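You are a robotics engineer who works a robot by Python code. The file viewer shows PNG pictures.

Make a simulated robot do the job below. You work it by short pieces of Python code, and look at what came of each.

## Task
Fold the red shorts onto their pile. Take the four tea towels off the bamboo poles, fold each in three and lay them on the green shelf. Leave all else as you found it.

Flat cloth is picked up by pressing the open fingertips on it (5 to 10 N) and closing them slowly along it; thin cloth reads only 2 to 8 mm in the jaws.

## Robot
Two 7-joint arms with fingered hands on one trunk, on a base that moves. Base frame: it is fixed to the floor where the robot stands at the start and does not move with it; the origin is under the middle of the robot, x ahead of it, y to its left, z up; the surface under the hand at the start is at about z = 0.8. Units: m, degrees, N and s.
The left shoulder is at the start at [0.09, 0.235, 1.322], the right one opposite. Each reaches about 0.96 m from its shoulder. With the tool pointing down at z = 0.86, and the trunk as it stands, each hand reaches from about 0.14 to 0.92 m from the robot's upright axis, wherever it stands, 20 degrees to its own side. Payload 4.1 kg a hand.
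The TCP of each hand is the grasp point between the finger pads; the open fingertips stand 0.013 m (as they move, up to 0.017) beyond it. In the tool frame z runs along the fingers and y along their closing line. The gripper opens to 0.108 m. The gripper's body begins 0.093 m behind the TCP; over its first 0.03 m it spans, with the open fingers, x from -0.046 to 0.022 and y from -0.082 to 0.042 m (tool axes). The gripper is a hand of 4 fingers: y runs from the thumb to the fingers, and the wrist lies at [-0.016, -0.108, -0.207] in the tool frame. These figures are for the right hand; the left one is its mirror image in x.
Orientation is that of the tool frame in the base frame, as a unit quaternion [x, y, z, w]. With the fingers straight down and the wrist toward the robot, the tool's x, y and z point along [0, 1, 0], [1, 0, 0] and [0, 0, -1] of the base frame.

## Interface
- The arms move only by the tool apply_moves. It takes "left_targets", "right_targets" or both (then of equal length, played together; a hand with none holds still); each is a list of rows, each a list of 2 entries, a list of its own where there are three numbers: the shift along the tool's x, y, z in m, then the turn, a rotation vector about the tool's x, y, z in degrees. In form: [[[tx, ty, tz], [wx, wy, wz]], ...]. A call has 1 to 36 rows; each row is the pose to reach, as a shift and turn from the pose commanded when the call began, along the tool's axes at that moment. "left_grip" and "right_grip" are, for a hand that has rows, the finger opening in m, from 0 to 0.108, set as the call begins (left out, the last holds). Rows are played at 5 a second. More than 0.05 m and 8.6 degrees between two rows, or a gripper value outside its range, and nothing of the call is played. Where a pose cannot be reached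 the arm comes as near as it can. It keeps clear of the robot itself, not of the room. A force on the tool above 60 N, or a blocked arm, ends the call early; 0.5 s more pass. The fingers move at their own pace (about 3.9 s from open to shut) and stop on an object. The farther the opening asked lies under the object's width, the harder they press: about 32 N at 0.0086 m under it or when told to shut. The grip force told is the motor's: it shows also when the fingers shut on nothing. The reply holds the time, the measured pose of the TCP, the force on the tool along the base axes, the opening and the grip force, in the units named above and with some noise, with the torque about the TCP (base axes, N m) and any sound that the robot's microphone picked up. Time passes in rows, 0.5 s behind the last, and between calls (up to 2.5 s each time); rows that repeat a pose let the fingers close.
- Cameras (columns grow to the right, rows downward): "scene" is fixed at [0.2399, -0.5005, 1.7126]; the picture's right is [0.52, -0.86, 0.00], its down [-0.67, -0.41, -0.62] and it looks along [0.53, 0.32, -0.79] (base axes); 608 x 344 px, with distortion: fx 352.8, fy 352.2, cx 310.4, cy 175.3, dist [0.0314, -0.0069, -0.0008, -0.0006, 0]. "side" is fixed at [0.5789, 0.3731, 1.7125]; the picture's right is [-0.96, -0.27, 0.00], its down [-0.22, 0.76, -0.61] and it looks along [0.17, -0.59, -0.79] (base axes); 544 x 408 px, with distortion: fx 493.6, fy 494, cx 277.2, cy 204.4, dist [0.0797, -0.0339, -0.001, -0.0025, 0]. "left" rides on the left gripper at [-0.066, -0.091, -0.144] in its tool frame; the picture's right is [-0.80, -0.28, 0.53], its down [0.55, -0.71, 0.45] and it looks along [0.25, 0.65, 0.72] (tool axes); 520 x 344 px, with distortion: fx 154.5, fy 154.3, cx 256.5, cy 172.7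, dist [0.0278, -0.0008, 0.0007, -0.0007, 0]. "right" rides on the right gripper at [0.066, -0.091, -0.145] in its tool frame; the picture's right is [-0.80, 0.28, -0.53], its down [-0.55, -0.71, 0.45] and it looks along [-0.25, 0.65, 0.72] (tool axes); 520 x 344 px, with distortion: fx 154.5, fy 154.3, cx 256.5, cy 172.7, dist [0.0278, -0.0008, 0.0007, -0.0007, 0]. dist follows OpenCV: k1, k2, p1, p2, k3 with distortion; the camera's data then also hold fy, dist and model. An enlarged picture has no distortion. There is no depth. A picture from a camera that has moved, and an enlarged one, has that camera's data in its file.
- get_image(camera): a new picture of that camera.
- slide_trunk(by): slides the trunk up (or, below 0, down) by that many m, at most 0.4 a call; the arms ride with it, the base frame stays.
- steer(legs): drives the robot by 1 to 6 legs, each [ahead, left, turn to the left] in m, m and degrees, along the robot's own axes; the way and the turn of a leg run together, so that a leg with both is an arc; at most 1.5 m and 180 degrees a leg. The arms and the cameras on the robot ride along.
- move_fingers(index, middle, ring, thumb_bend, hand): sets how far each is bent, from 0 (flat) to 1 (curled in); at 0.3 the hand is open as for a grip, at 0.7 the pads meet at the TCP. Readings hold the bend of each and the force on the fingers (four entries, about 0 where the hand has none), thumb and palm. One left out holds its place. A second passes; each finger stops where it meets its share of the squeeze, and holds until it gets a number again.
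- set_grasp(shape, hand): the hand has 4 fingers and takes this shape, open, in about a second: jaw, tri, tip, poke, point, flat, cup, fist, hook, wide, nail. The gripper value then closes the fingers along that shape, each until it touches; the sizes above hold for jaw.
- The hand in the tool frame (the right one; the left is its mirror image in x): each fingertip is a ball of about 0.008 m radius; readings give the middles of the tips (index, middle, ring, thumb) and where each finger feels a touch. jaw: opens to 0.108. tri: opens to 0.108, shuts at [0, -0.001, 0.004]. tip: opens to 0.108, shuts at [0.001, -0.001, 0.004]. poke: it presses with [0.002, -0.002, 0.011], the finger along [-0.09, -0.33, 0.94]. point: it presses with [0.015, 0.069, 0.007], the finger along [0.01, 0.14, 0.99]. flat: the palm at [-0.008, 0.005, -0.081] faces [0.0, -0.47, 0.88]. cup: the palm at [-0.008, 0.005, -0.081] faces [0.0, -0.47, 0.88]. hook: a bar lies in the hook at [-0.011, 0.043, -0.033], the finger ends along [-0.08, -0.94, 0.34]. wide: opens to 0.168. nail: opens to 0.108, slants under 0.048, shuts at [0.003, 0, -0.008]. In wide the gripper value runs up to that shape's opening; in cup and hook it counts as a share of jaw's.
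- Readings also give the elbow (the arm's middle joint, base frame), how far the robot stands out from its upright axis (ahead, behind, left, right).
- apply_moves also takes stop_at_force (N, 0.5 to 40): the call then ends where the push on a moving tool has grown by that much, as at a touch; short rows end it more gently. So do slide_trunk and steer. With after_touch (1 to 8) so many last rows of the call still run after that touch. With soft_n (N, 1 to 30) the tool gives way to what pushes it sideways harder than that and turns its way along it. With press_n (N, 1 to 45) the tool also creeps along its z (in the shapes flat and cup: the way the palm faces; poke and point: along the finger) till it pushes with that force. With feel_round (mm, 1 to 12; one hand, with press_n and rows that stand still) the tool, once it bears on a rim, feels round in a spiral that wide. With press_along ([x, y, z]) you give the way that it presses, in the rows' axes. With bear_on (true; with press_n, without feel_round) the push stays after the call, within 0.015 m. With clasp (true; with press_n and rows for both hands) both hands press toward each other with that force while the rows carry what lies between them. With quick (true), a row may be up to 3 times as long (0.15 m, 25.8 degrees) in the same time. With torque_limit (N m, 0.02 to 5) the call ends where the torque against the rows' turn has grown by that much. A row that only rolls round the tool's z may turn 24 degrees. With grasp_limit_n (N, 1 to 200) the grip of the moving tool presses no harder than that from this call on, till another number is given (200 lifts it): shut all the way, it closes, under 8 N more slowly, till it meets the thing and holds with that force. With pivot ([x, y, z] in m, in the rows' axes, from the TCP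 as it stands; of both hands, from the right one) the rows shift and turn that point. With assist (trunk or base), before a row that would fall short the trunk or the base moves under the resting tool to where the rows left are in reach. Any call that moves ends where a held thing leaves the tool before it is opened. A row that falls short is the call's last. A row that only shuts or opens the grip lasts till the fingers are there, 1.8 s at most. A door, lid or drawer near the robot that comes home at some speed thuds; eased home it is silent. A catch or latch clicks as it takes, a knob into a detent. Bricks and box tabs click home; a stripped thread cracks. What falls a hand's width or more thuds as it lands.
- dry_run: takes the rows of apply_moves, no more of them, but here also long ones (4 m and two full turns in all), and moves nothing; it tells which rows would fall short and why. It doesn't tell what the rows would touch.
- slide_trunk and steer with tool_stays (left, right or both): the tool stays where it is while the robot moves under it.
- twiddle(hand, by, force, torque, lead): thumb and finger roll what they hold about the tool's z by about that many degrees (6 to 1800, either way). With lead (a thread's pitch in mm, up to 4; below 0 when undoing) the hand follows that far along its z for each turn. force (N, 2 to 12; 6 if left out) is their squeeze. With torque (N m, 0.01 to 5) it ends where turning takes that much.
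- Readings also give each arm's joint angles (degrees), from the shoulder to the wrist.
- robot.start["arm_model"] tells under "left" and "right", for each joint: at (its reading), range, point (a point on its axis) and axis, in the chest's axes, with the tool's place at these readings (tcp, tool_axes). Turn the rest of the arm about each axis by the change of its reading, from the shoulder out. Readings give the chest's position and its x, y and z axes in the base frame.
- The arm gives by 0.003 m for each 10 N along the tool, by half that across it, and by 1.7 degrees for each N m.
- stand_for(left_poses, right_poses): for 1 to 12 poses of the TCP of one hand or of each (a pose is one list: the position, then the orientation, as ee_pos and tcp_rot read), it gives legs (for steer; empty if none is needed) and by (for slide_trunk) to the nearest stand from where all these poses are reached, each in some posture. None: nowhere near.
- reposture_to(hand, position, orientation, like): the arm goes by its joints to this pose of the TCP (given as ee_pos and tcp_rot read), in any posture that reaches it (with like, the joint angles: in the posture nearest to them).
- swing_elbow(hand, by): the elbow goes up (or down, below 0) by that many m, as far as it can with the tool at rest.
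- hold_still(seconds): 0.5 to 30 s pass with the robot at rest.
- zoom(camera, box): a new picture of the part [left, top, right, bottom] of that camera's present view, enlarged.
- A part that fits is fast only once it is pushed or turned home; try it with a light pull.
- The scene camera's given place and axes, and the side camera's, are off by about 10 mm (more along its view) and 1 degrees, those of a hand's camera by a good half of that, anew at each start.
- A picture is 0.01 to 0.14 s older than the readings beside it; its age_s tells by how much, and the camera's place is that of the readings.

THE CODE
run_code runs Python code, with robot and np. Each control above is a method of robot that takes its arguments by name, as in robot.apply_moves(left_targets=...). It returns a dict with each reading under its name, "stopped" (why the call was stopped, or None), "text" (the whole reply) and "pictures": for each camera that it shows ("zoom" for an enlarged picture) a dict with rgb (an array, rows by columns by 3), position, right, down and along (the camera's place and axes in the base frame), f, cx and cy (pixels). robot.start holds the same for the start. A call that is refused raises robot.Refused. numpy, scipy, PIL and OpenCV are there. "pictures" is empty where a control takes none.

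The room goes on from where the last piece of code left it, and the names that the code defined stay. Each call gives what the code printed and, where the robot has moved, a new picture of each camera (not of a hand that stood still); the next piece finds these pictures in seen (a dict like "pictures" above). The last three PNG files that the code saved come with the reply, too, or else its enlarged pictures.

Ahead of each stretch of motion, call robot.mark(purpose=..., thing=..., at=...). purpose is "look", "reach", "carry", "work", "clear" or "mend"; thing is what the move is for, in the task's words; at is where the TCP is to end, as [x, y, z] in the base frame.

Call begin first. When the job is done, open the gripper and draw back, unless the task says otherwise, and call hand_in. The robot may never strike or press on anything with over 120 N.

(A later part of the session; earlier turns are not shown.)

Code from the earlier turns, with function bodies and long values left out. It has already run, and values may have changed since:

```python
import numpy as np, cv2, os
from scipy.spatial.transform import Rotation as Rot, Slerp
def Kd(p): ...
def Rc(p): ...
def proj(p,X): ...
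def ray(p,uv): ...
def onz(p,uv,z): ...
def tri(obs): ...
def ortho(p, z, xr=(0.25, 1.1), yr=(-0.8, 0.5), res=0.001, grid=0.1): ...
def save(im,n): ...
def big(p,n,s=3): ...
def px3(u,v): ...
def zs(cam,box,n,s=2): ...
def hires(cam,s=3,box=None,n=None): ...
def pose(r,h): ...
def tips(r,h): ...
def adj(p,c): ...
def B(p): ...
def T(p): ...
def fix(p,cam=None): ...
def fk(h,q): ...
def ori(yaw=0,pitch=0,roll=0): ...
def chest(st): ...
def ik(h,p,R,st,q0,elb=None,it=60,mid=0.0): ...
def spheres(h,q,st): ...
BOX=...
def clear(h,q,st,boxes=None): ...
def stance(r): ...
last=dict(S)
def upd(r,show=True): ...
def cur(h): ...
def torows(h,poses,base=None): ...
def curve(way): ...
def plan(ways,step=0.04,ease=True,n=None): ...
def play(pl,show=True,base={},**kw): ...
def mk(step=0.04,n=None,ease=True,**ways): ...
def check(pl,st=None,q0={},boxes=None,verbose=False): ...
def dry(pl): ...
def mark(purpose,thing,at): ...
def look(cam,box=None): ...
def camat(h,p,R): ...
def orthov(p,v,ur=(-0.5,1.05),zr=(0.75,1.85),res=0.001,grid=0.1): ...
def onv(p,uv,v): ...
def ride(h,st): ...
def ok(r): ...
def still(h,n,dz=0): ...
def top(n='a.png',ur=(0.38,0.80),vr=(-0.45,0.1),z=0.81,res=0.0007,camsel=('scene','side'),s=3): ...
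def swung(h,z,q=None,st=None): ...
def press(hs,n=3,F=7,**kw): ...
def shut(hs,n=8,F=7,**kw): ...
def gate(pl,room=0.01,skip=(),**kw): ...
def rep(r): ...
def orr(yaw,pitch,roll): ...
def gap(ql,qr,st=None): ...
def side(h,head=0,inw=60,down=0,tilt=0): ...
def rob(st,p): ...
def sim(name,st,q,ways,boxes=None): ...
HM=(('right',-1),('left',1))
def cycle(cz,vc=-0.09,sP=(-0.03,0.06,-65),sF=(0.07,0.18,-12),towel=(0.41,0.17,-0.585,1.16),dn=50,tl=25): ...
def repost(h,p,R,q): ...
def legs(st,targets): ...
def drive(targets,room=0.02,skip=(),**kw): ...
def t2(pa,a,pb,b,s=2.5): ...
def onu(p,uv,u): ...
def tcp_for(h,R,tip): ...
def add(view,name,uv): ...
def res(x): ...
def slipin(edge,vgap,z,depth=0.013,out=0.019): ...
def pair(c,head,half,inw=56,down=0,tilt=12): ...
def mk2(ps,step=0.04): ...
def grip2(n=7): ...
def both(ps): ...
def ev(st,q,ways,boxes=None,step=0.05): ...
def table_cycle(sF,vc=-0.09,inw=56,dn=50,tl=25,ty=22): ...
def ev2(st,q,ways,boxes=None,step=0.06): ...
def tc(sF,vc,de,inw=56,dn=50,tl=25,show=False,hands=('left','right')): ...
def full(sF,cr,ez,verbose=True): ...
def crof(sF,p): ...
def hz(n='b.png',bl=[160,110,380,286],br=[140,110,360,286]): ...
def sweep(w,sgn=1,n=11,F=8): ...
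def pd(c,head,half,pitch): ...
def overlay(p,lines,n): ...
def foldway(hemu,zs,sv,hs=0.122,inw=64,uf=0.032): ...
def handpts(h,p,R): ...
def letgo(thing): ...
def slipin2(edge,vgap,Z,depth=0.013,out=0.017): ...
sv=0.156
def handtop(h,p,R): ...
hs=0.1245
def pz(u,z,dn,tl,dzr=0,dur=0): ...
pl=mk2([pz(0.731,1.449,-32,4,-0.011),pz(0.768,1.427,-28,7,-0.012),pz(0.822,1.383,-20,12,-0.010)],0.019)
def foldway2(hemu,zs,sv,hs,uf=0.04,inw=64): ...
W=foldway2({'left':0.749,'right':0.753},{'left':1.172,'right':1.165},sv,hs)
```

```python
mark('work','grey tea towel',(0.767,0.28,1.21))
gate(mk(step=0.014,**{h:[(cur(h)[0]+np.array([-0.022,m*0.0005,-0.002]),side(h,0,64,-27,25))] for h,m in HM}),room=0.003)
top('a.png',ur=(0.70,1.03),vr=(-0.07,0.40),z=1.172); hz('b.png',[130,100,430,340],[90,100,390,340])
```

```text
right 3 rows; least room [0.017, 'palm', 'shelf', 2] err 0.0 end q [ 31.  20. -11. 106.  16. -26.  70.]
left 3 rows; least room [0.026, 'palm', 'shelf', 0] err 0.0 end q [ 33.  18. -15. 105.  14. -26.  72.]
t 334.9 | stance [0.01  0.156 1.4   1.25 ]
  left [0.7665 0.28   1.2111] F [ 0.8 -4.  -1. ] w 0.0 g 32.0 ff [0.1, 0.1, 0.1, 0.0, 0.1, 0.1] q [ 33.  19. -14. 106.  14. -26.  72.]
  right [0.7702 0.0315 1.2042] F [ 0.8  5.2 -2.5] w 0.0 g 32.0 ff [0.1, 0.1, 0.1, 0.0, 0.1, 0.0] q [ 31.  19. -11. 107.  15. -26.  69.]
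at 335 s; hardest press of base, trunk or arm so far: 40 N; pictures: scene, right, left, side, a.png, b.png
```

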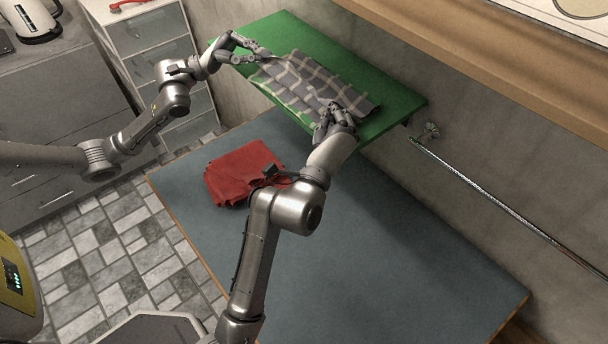

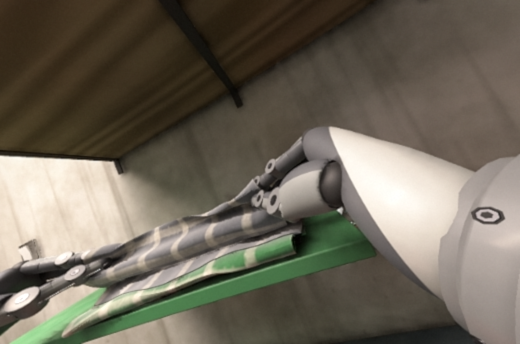

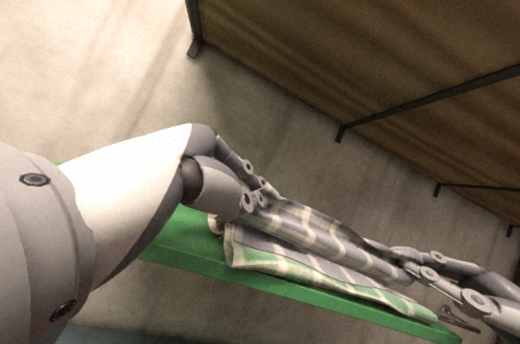

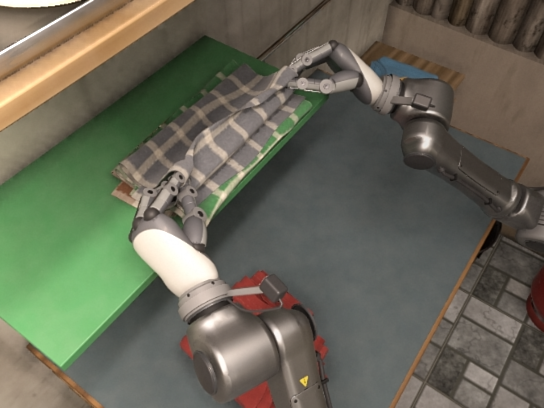

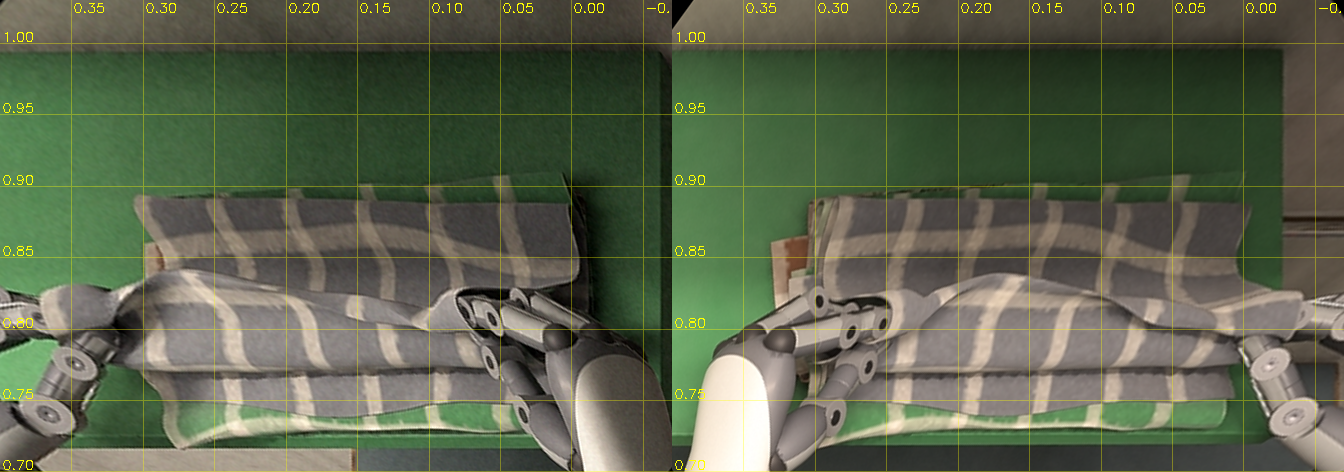

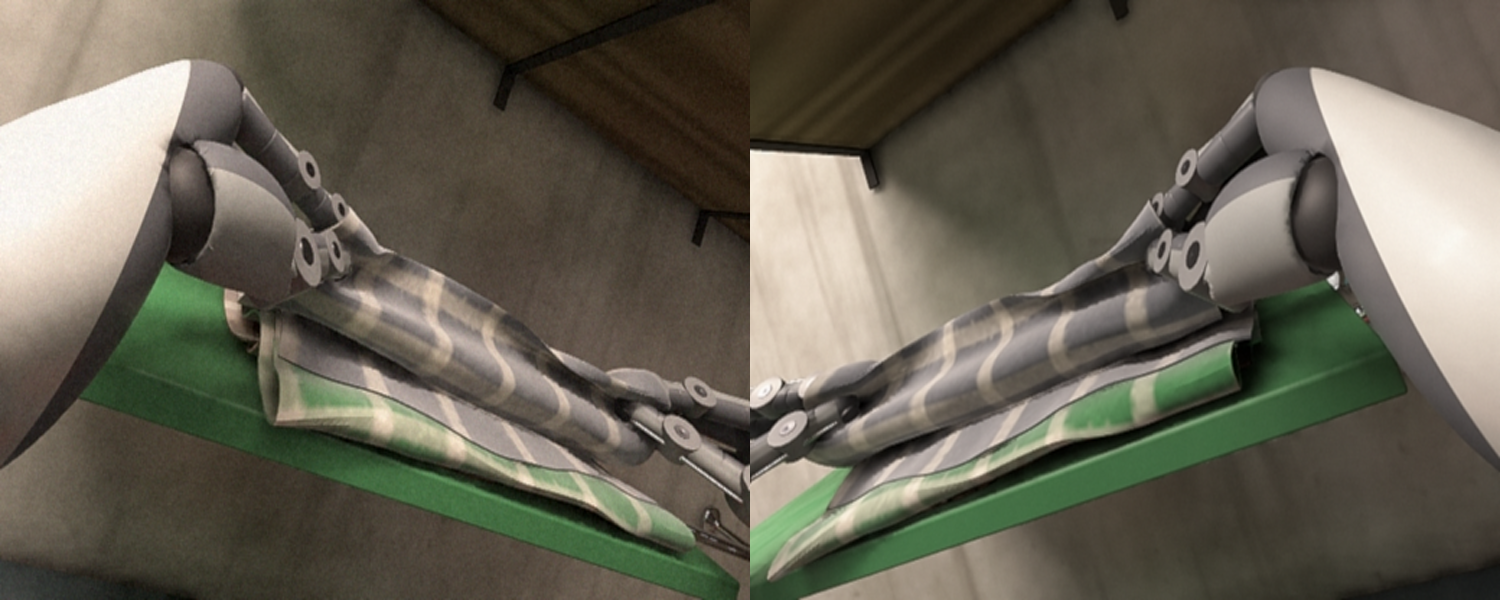

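```python
letgo('grey tea towel')
top('a.png',ur=(0.70,1.03),vr=(-0.07,0.40),z=1.175); hz('b.png',[130,100,430,340],[90,100,390,340])
```

```text
right 9 rows; least room [0.018, 'palm', 'shelf', 0] err 0.0 end q [ 25.  29.  -8. 116.  21. -27.  72.]
left 9 rows; least room [0.026, 'palm', 'shelf', 0] err 0.0 end q [ 28.  28. -12. 115.  20. -28.  75.]
t 337.4 | stance [0.01  0.156 1.4   1.25 ]
  left [0.7206 0.345  1.2258] F [-2.1  0.4 -0.9] w 0.0237 g 0.0 ff [0.1, 0.0, 0.1, 0.1, 0.0, 0.0] q [ 28.  29. -12. 115.  19. -28.  76.]
  right [ 0.724  -0.0333  1.2185] F [-0.6  1.1 -1.3] w 0.0223 g 0.0 ff [0.0, 0.1, 0.1, 0.0, 0.0, 0.0] q [ 25.  29.  -8. 116.  21. -28.  72.]
at 337 s; hardest press of base, trunk or arm so far: 40 N; pictures: scene, right, left, side, a.png, b.png
```

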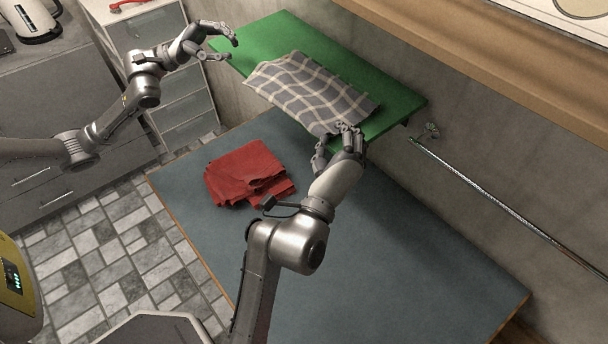

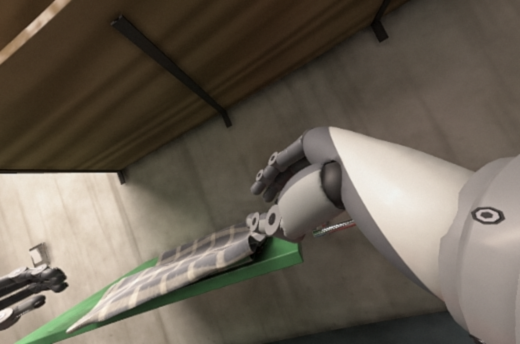

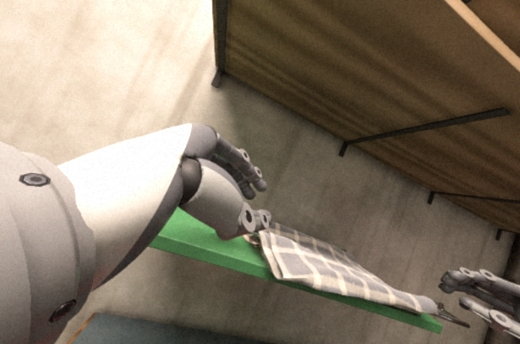

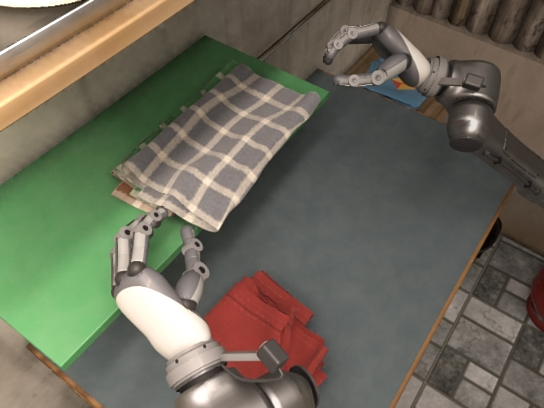

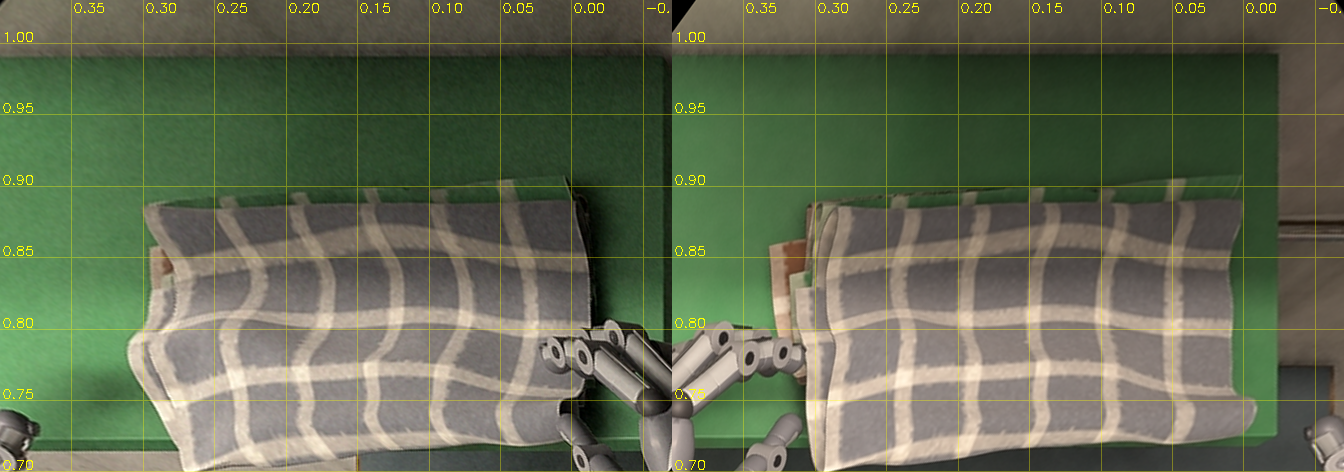

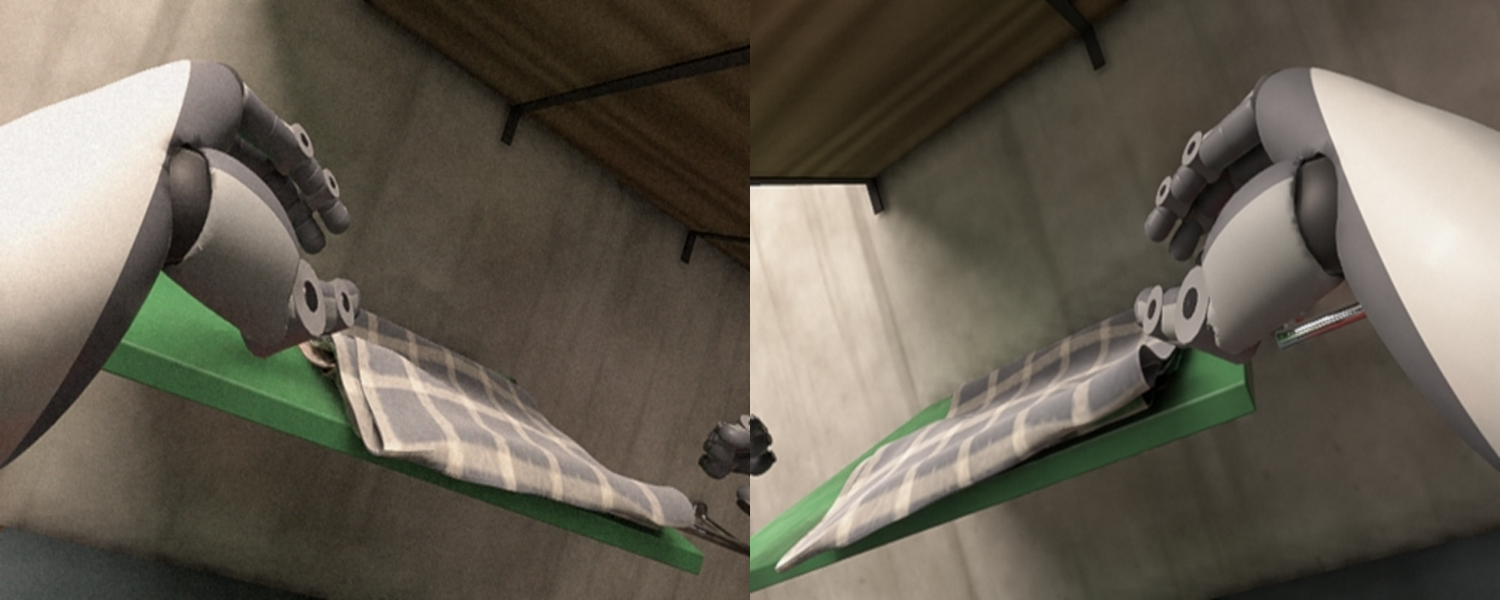

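```python
pa=look('left',[240,210,460,344]); pb=look('right',[50,210,280,344])
big(pa,'a.png',2.6); big(pb,'b.png',2.6); pc=look('side',[100,50,340,240]); big(pc,'c.png',2)
```

```text
at 337 s; hardest press of base, trunk or arm so far: 40 N; pictures: a.png, b.png, c.png
```

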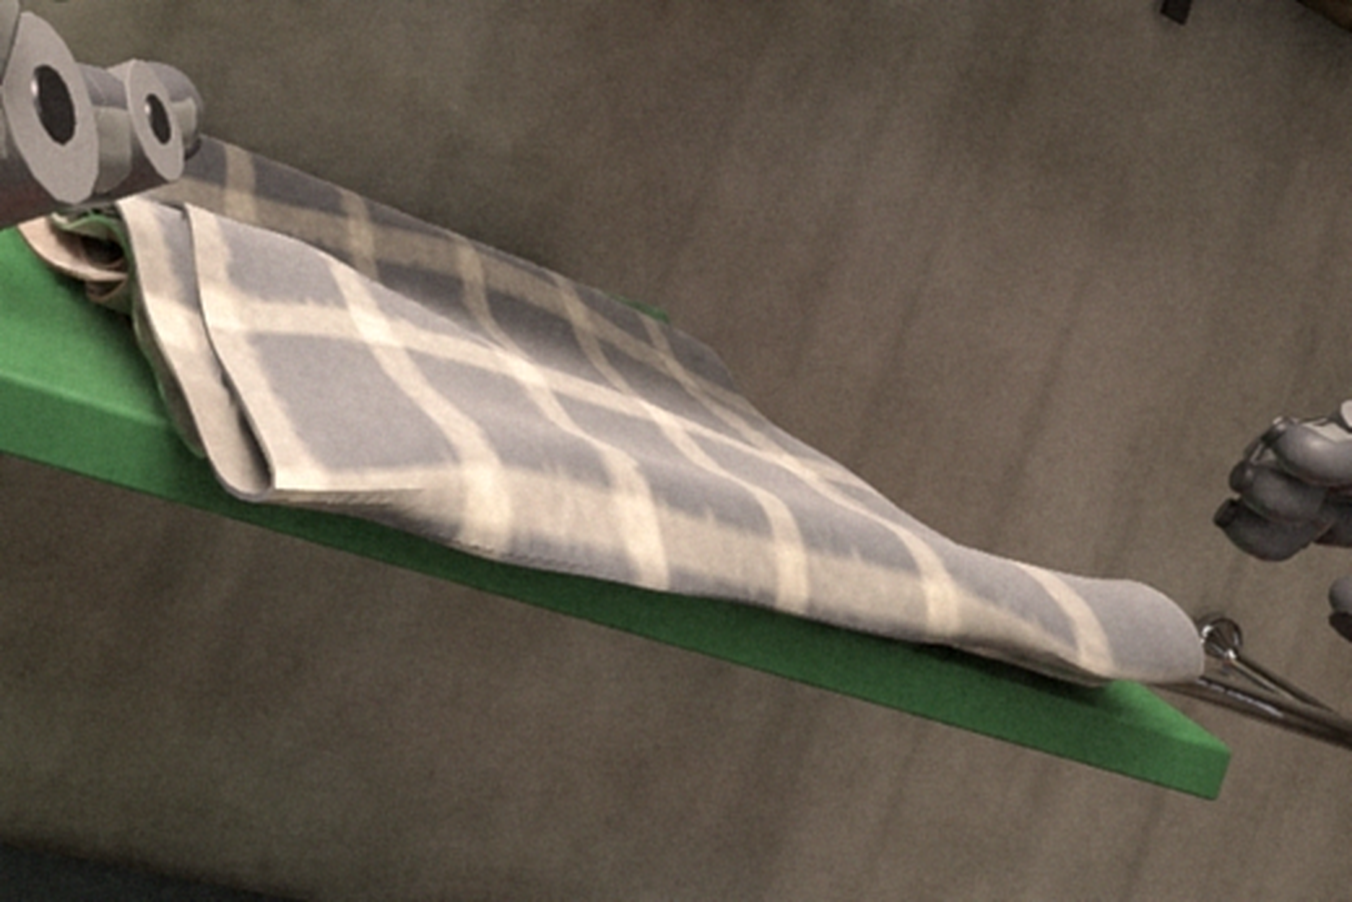

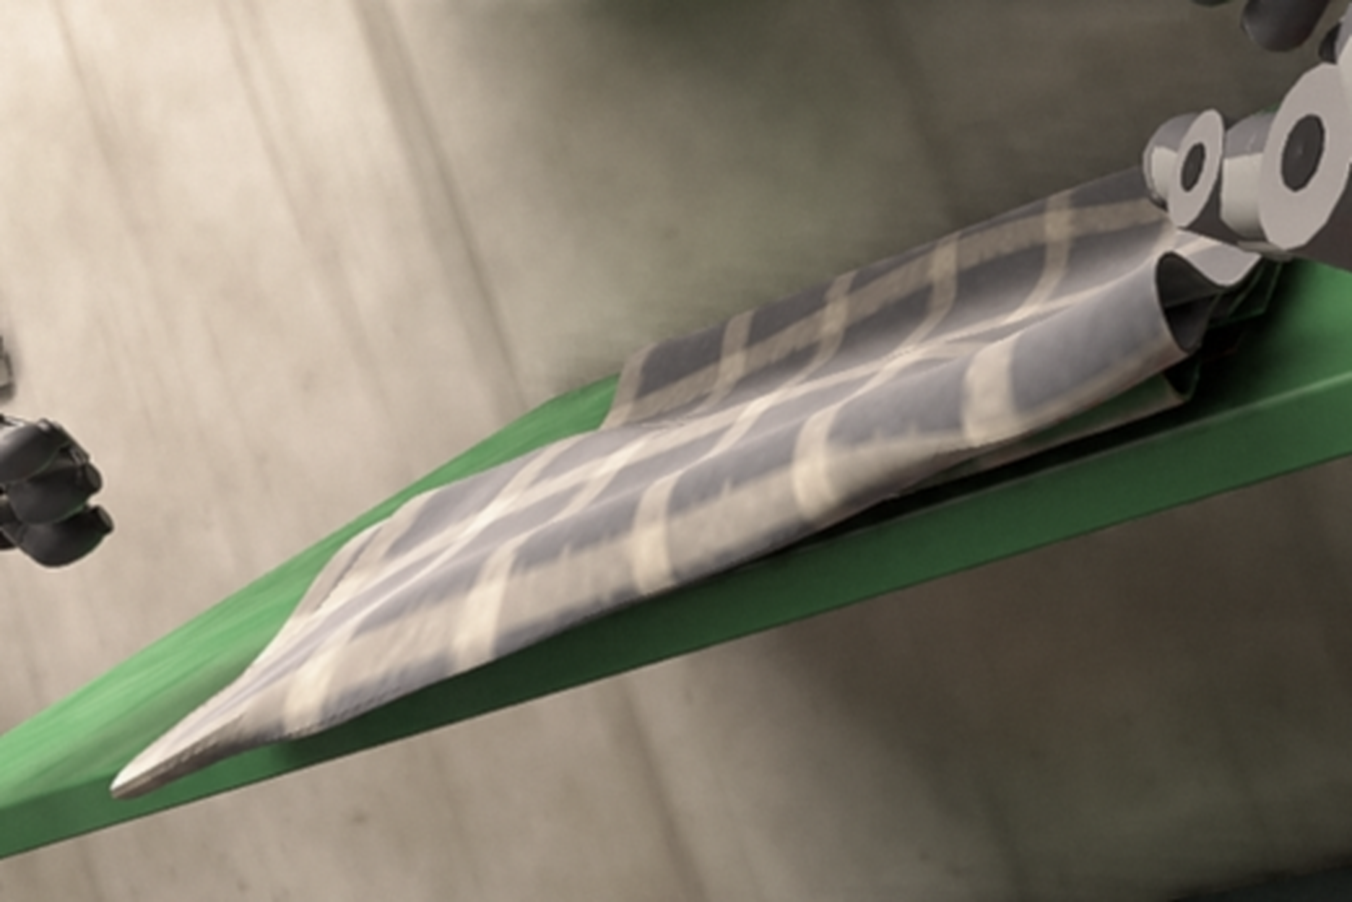

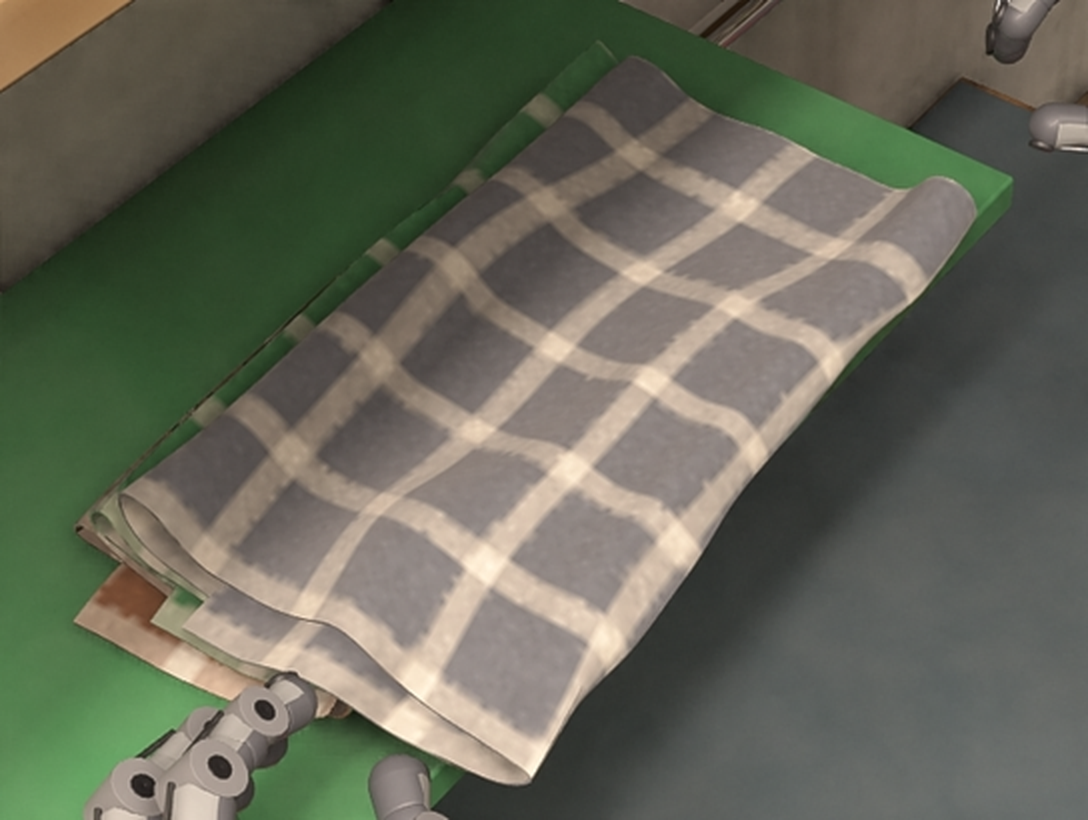

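```python
for n,a,b in [('cornerL',(270,492),(115,790)),('col1',(490,525),(305,712)),('col2',(645,560),(474,640)),('col3',(790,585),(655,565)),('col4',(940,615),(812,495)),('col5',(1096,660),(990,425)),('cornerR',(1203,660),(1172,335)),('col5 low',(1100,683),(992,447)),('col1 low',(492,556),(303,735)),('x1',(365,325),(378,560))]:
    X,e=t2(pa,a,pb,b,2.6); print(n,X.round(4),np.round(e,1))
print('green fold R',onu(pb,np.array([[1185,398],[1168,378]],float)/2.6,0.74).round(3).tolist(),'shelf edge',onz(pb,np.array([[1200,418],[900,505]],float)/2.6,1.149).round(3).tolist(),onu(pb,np.array([[1200,418],[900,505]],float)/2.6,0.738).round(3).tolist(), onu(pa,np.array([[100,402]],float)/2.6,0.738).round(3).tolist())
```

```text
cornerL [0.7096 0.2876 1.1594] [1.2 1.3]
col1 [0.7178 0.2341 1.1602] [0.3 0. ]
col2 [0.7246 0.1882 1.1601] [1.5 1.6]
col3 [0.7312 0.1394 1.1609] [1.  1.2]
col4 [0.7313 0.0927 1.1647] [1.  1.3]
col5 [0.7287 0.0436 1.1673] [1.9 2.3]
cornerR [ 0.7315 -0.0001  1.173 ] [0.6 0.5]
col5 low [0.7268 0.0438 1.1635] [2.5 3. ]
col1 low [0.7157 0.2333 1.156 ] [0.4 0.6]
x1 [0.7507 0.2523 1.1776] [0.8 0.5]
green fold R [[0.74, 0.007, 1.157], [0.74, 0.008, 1.162]] shelf edge [[0.747, 0.008, 1.149], [0.75, 0.089, 1.149]] [[0.738, 0.004, 1.153], [0.738, 0.078, 1.155]] [[0.738, 0.311, 1.151]]
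at 337 s; hardest press of base, trunk or arm so far: 40 N; pictures: none, as the robot has not moved
```

```python
GS={'left':np.array([0.7165,0.262,1.161]),'right':np.array([0.732,0.033,1.171])}
mark('mend','grey tea towel',GS['left'])
W={}
for h,m in HM:
    p0,R0=cur(h); R=ori(0,60); sl=Slerp([0,1],Rot.concatenate([R0,R]))
    W[h]=[(np.array([0.675,GS[h][1]+m*0.045,1.215]),sl(0.4)),(np.array([0.662,GS[h][1]+m*0.008,1.18]),sl(0.88)),(GS[h]+[-0.03,0,0.002],R),(GS[h],R)]
gate(mk(step=0.04,**W),room=0.003,left_grip=0.032,right_grip=0.032)
for h,m in HM: print(h,T(tips(last,h)).round(3))
hz('b.png',[190,130,350,258],[170,130,330,258]); big(look('side',[150,70,340,240]),'c.png',2)
```

```text
right 12 rows; least room [0.055, 'knuckle', 'shelf', 11] err 0.0 end q [ 33.  21. -30. 113. -34. -58.  54.]
left 12 rows; least room [0.056, 'knuckle', 'shelf', 11] err 0.0 end q [ 35.  19. -36. 111. -37. -60.  58.]
t 340.3 | stance [0.011 0.156 1.4   1.249]
  left [0.717  0.2617 1.1611] F [ 0.3 -0.3 -0.9] w 0.0318 g 0.0 ff [0.0, 0.0, 0.0, 0.0, 0.0, 0.1] q [ 35.  20. -36. 112. -36. -61.  58.]
  right [0.7318 0.0335 1.1711] F [-2.3 -0.4 -1.3] w 0.0304 g 0.1 ff [0.1, 0.0, 0.0, 0.0, 0.0, 0.1] q [ 33.  21. -30. 113. -34. -59.  55.]
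right [[0.747 0.042 1.189]
 [0.747 0.023 1.19 ]
 [0.744 0.006 1.192]
 [0.723 0.032 1.148]]
left [[0.732 0.252 1.179]
 [0.732 0.272 1.18 ]
 [0.729 0.29  1.182]
 [0.707 0.264 1.138]]
at 340 s; hardest press of base, trunk or arm so far: 40 N; pictures: scene, right, left, side, b.png, c.png
```

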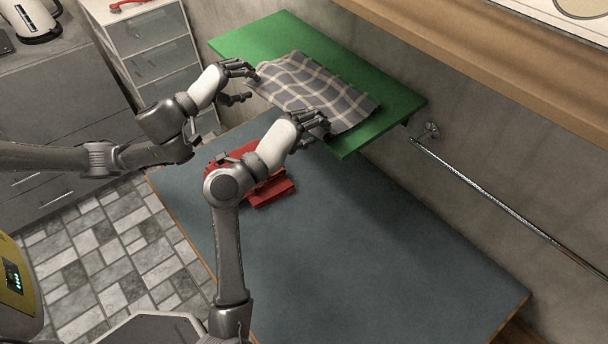

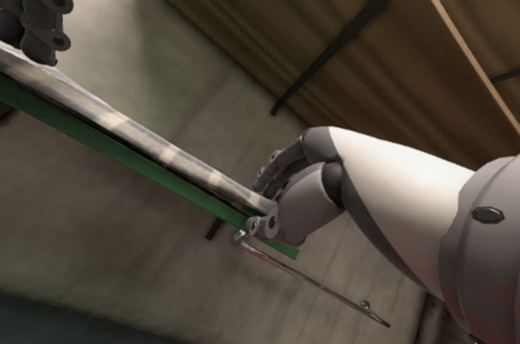

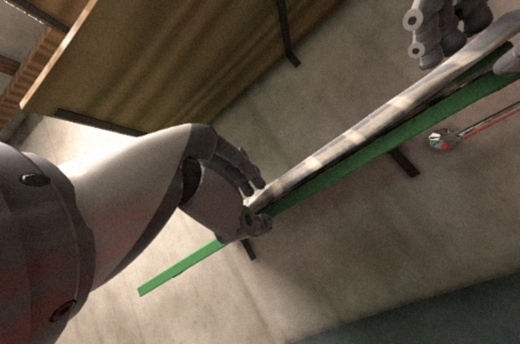

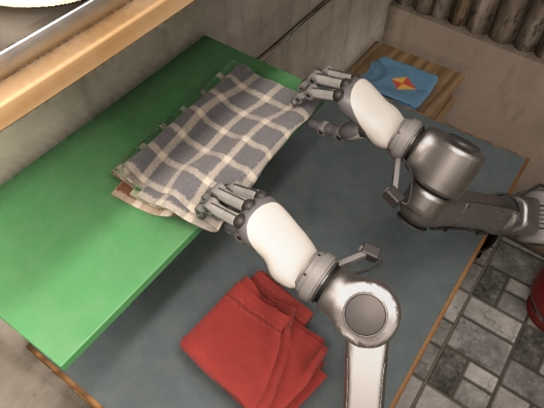

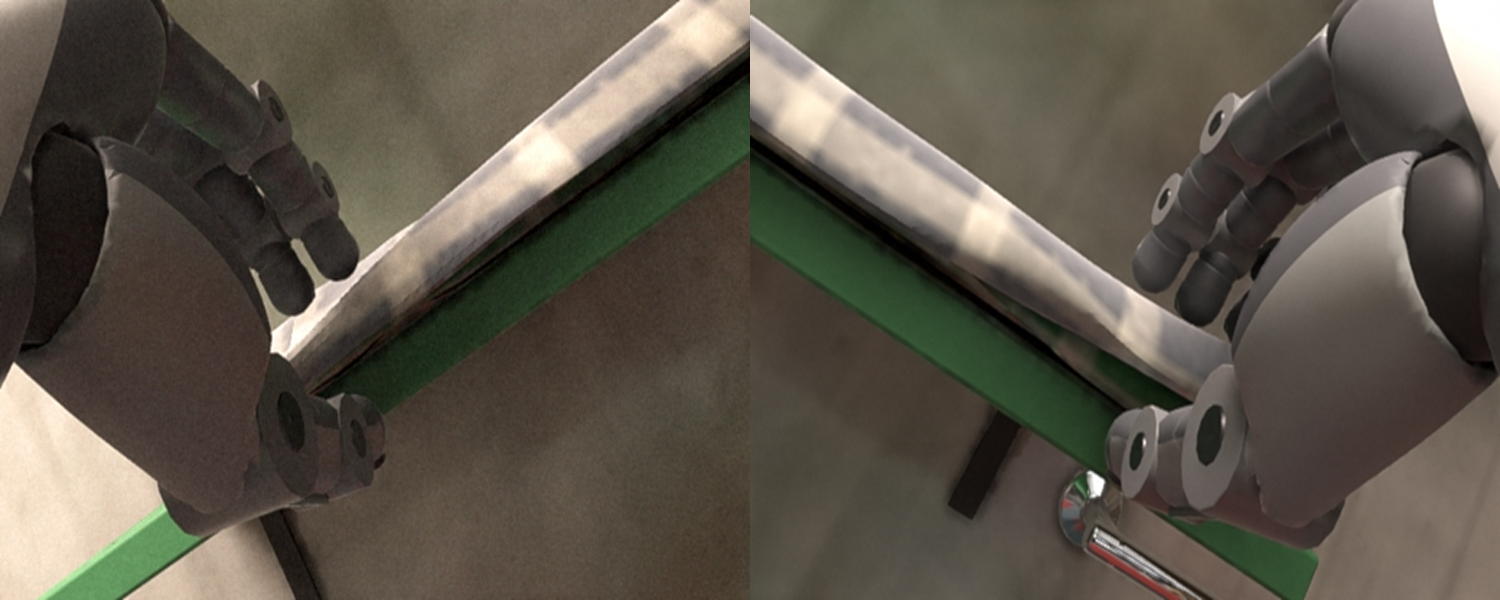

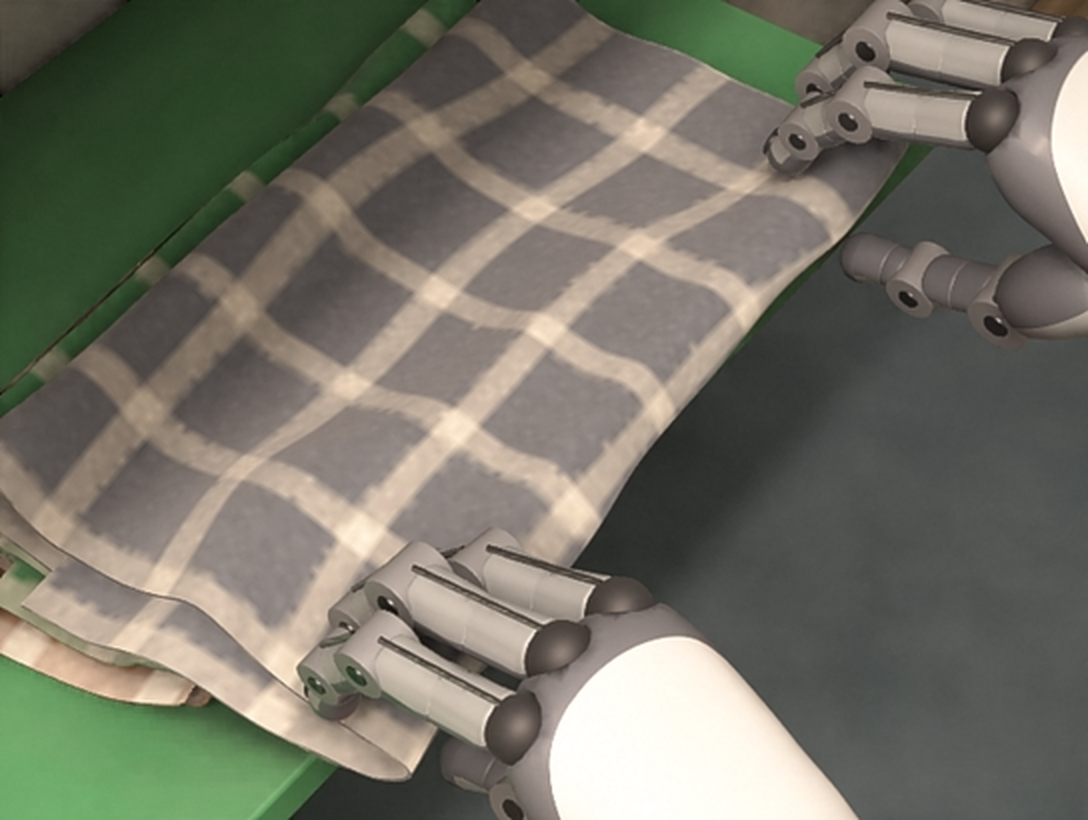

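```python
rows=[[[0,min(0.014,0.00277*(i+1)),min(0.002,0.0005*i)],[0,0,0]] for i in range(8)]
ok(upd(robot.apply_moves(left_targets=rows,right_targets=rows,left_grip=0,right_grip=0)))
hz('b.png',[190,130,350,258],[170,130,330,258]); big(look('side',[150,70,340,240]),'c.png',2)
```

```text
t 342.3 | stance [0.01  0.156 1.4   1.249]
  left [0.7252 0.2611 1.1724] F [-2.5 -1.1 -2.5] w 0.0 g 32.1 ff [0.0, 0.0, 0.0, 0.0, 0.0, 0.1] q [ 37.  19. -36. 111. -35. -61.  57.]
  right [0.7404 0.0334 1.1823] F [-1.5  0.  -1. ] w 0.0 g 31.9 ff [0.1, 0.0, 0.0, 0.1, 0.0, 0.0] q [ 35.  21. -30. 112. -32. -59.  54.]
at 343 s; hardest press of base, trunk or arm so far: 40 N; pictures: scene, right, left, side, b.png, c.png
```

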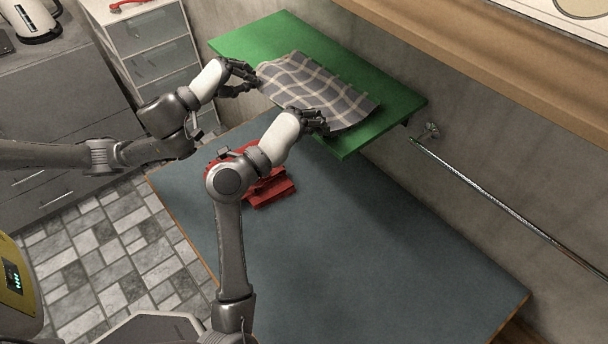

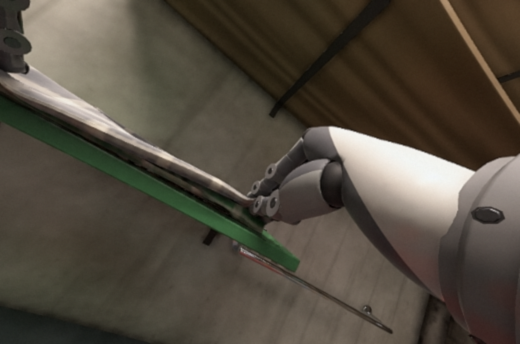

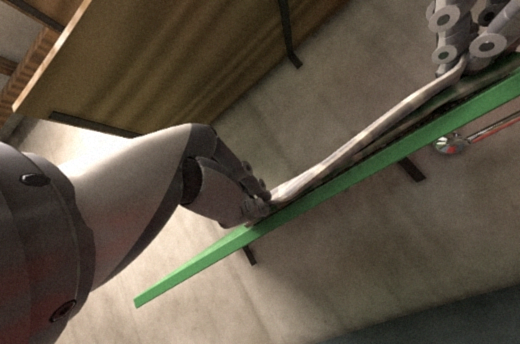

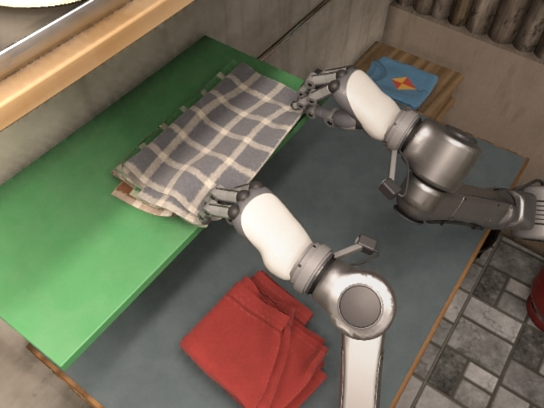

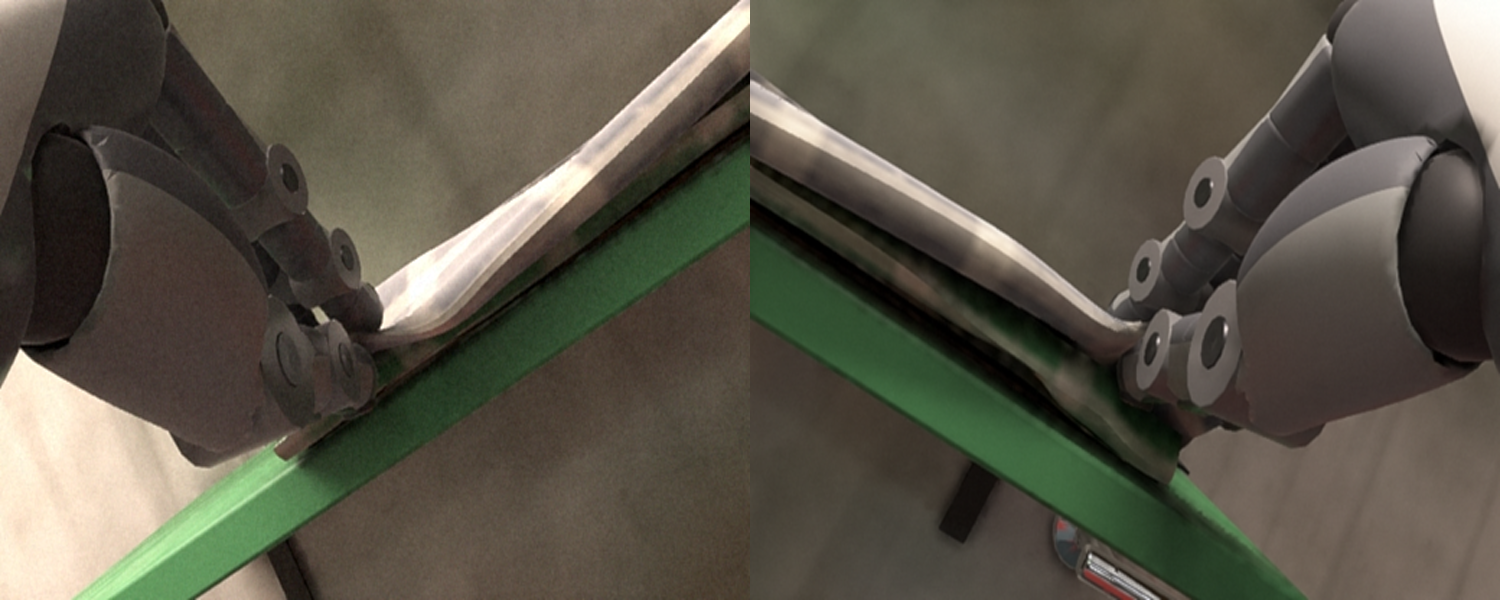

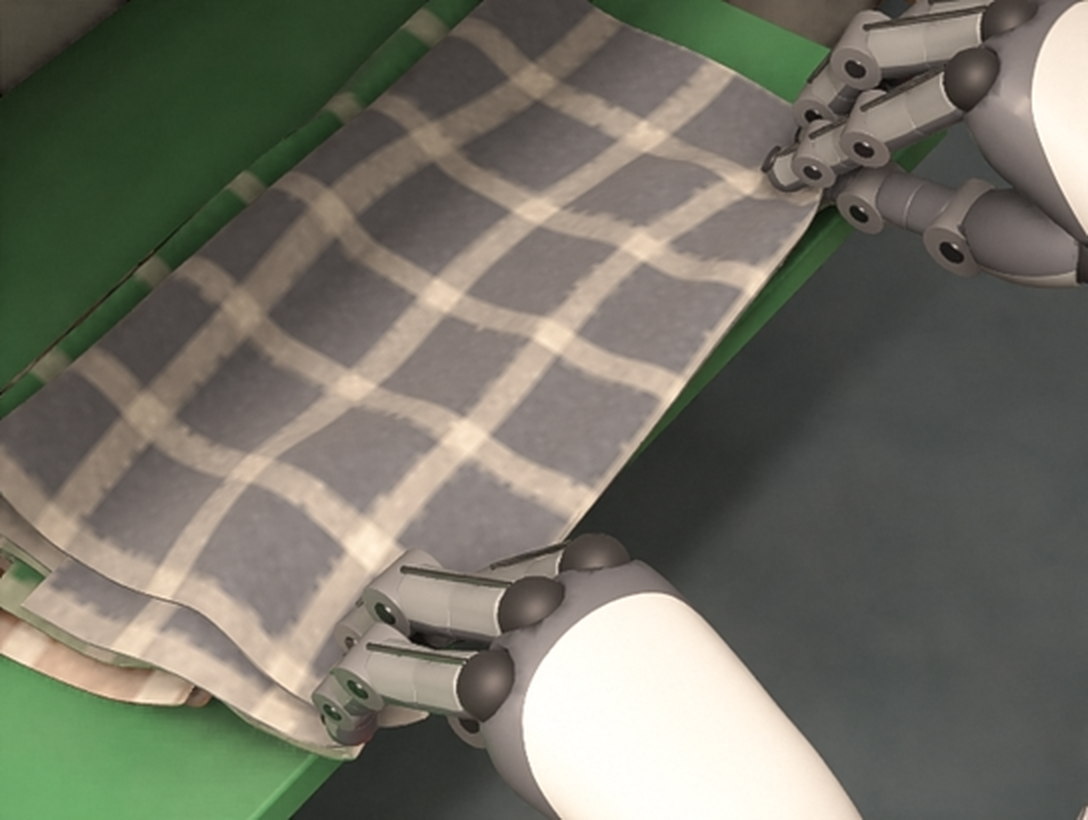

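```python
mark('mend','grey tea towel',(0.765,0.263,1.192))
V={h:cur(h)[0][1]+m*0.001 for h,m in HM}
gate(mk(step=0.02,**{h:[((0.745+(0.008 if h=='right' else 0),V[h],1.205),ori(0,58)),((0.785+(0.003 if h=='right' else 0),V[h],1.25),ori(0,56))] for h,m in HM}),room=0.003)
hz('b.png',[150,130,420,344],[100,130,370,344])
```

```text
right 7 rows; least room [0.055, 'thumb', 'shelf', 0] err 0.0 end q [ 47.  23. -27. 106. -19. -65.  49.]
left 7 rows; least room [0.063, 'thumb', 'shelf', 1] err 0.0 end q [ 51.  20. -31. 103. -20. -65.  52.]
t 344.5 | stance [0.011 0.155 1.4   1.249]
  left [0.7849 0.2624 1.2508] F [-0.7 -3.1 -0.4] w 0.0 g 31.8 ff [0.1, 0.0, 0.0, 0.0, 0.1, 0.0] q [ 51.  20. -31. 104. -20. -66.  51.]
  right [0.7887 0.0325 1.2501] F [-1.6  1.9 -0.8] w 0.0 g 31.7 ff [0.1, 0.1, 0.0, 0.0, 0.0, 0.1] q [ 48.  23. -27. 107. -19. -66.  49.]
at 345 s; hardest press of base, trunk or arm so far: 40 N; pictures: scene, right, left, side, b.png
```

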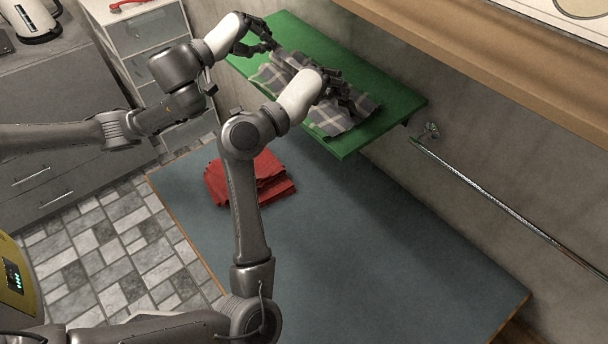

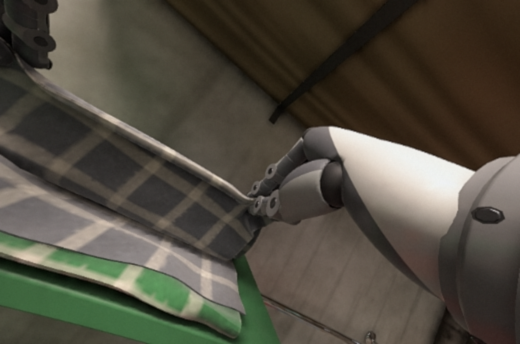

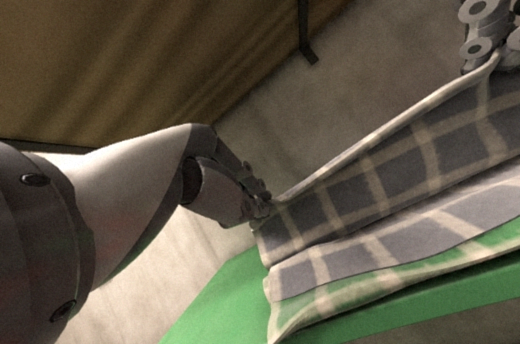

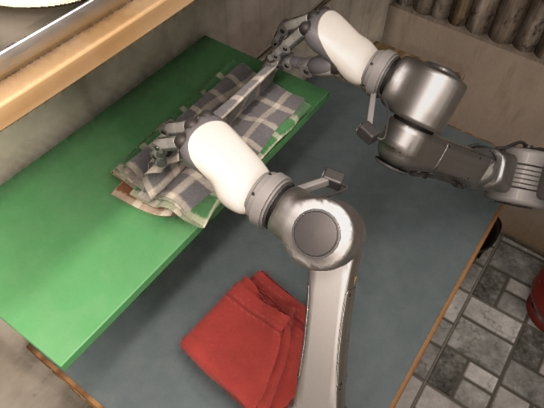

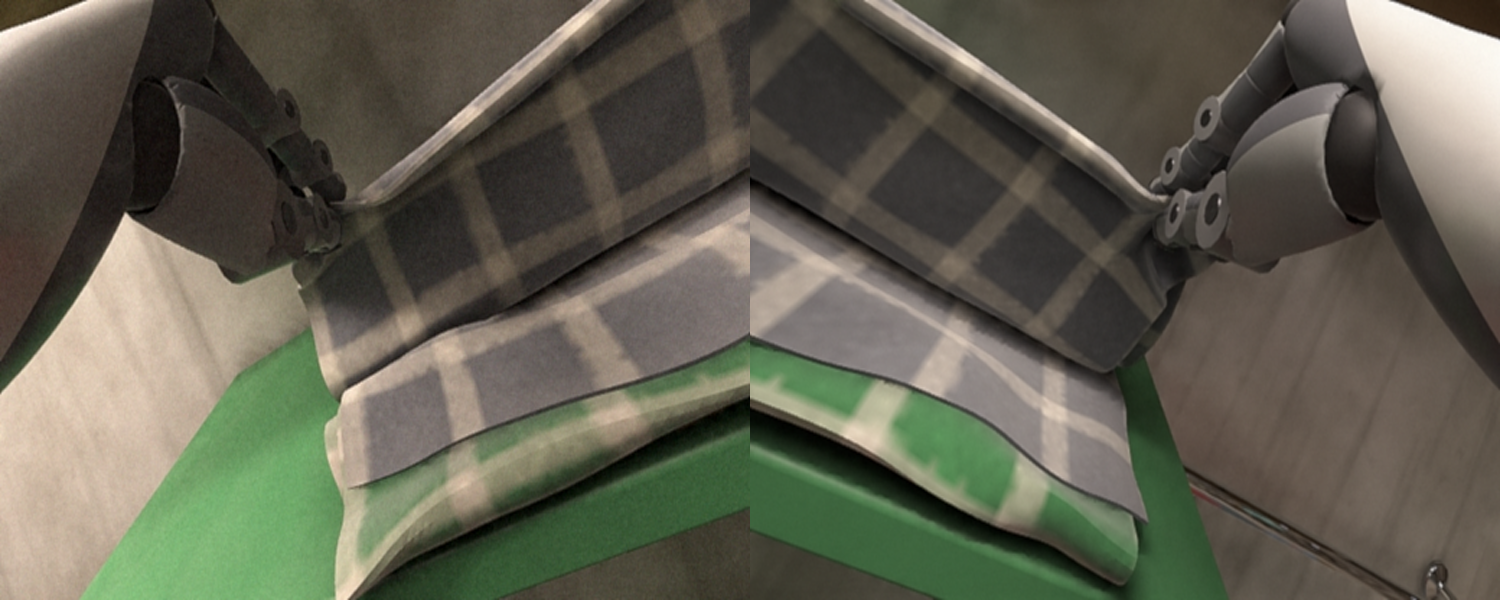

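```python
W={}
for h,m in HM:
    dz=0 if h=='left' else -0.012; v=V[h]
    W[h]=[((0.84,v,1.298+dz/2),ori(0,55)),((0.89,v,1.328+dz),ori(0,54)),((0.914,v,1.316+dz),ori(0,52)),((0.895,v,1.29+dz),ori(0,50)),((0.845,v,1.248+dz),ori(0,50)),((0.80,v,1.217+dz),ori(0,50)),((0.774,v,1.206+dz),ori(0,52))]
gate(mk(step=0.022,**W),room=0.003)
top('a.png',ur=(0.70,1.03),vr=(-0.07,0.40),z=1.175); hz('b.png',[150,130,420,344],[100,130,370,344])
```

```text
right 17 rows; least room [0.04, 'thumb', 'shelf', 15] err 0.0 end q [ 42.  22. -28. 108. -19. -66.  49.]
left 17 rows; least room [0.051, 'thumb', 'shelf', 15] err 0.0 end q [ 47.  19. -33. 105. -20. -67.  51.]
t 348.5 | stance [0.011 0.156 1.4   1.249]
  left [0.7737 0.2623 1.2056] F [ 1.1 -1.6  0.7] w 0.0 g 31.5 ff [0.0, 0.1, 0.0, 0.0, 0.0, 0.0] q [ 47.  20. -32. 106. -19. -68.  51.]
  right [0.7733 0.0329 1.1939] F [-0.7  2.1 -0.2] w 0.0 g 32.1 ff [0.0, 0.0, 0.1, 0.1, 0.0, 0.0] q [ 43.  22. -28. 109. -19. -67.  49.]
at 348 s; hardest press of base, trunk or arm so far: 40 N; pictures: scene, right, left, side, a.png, b.png
```

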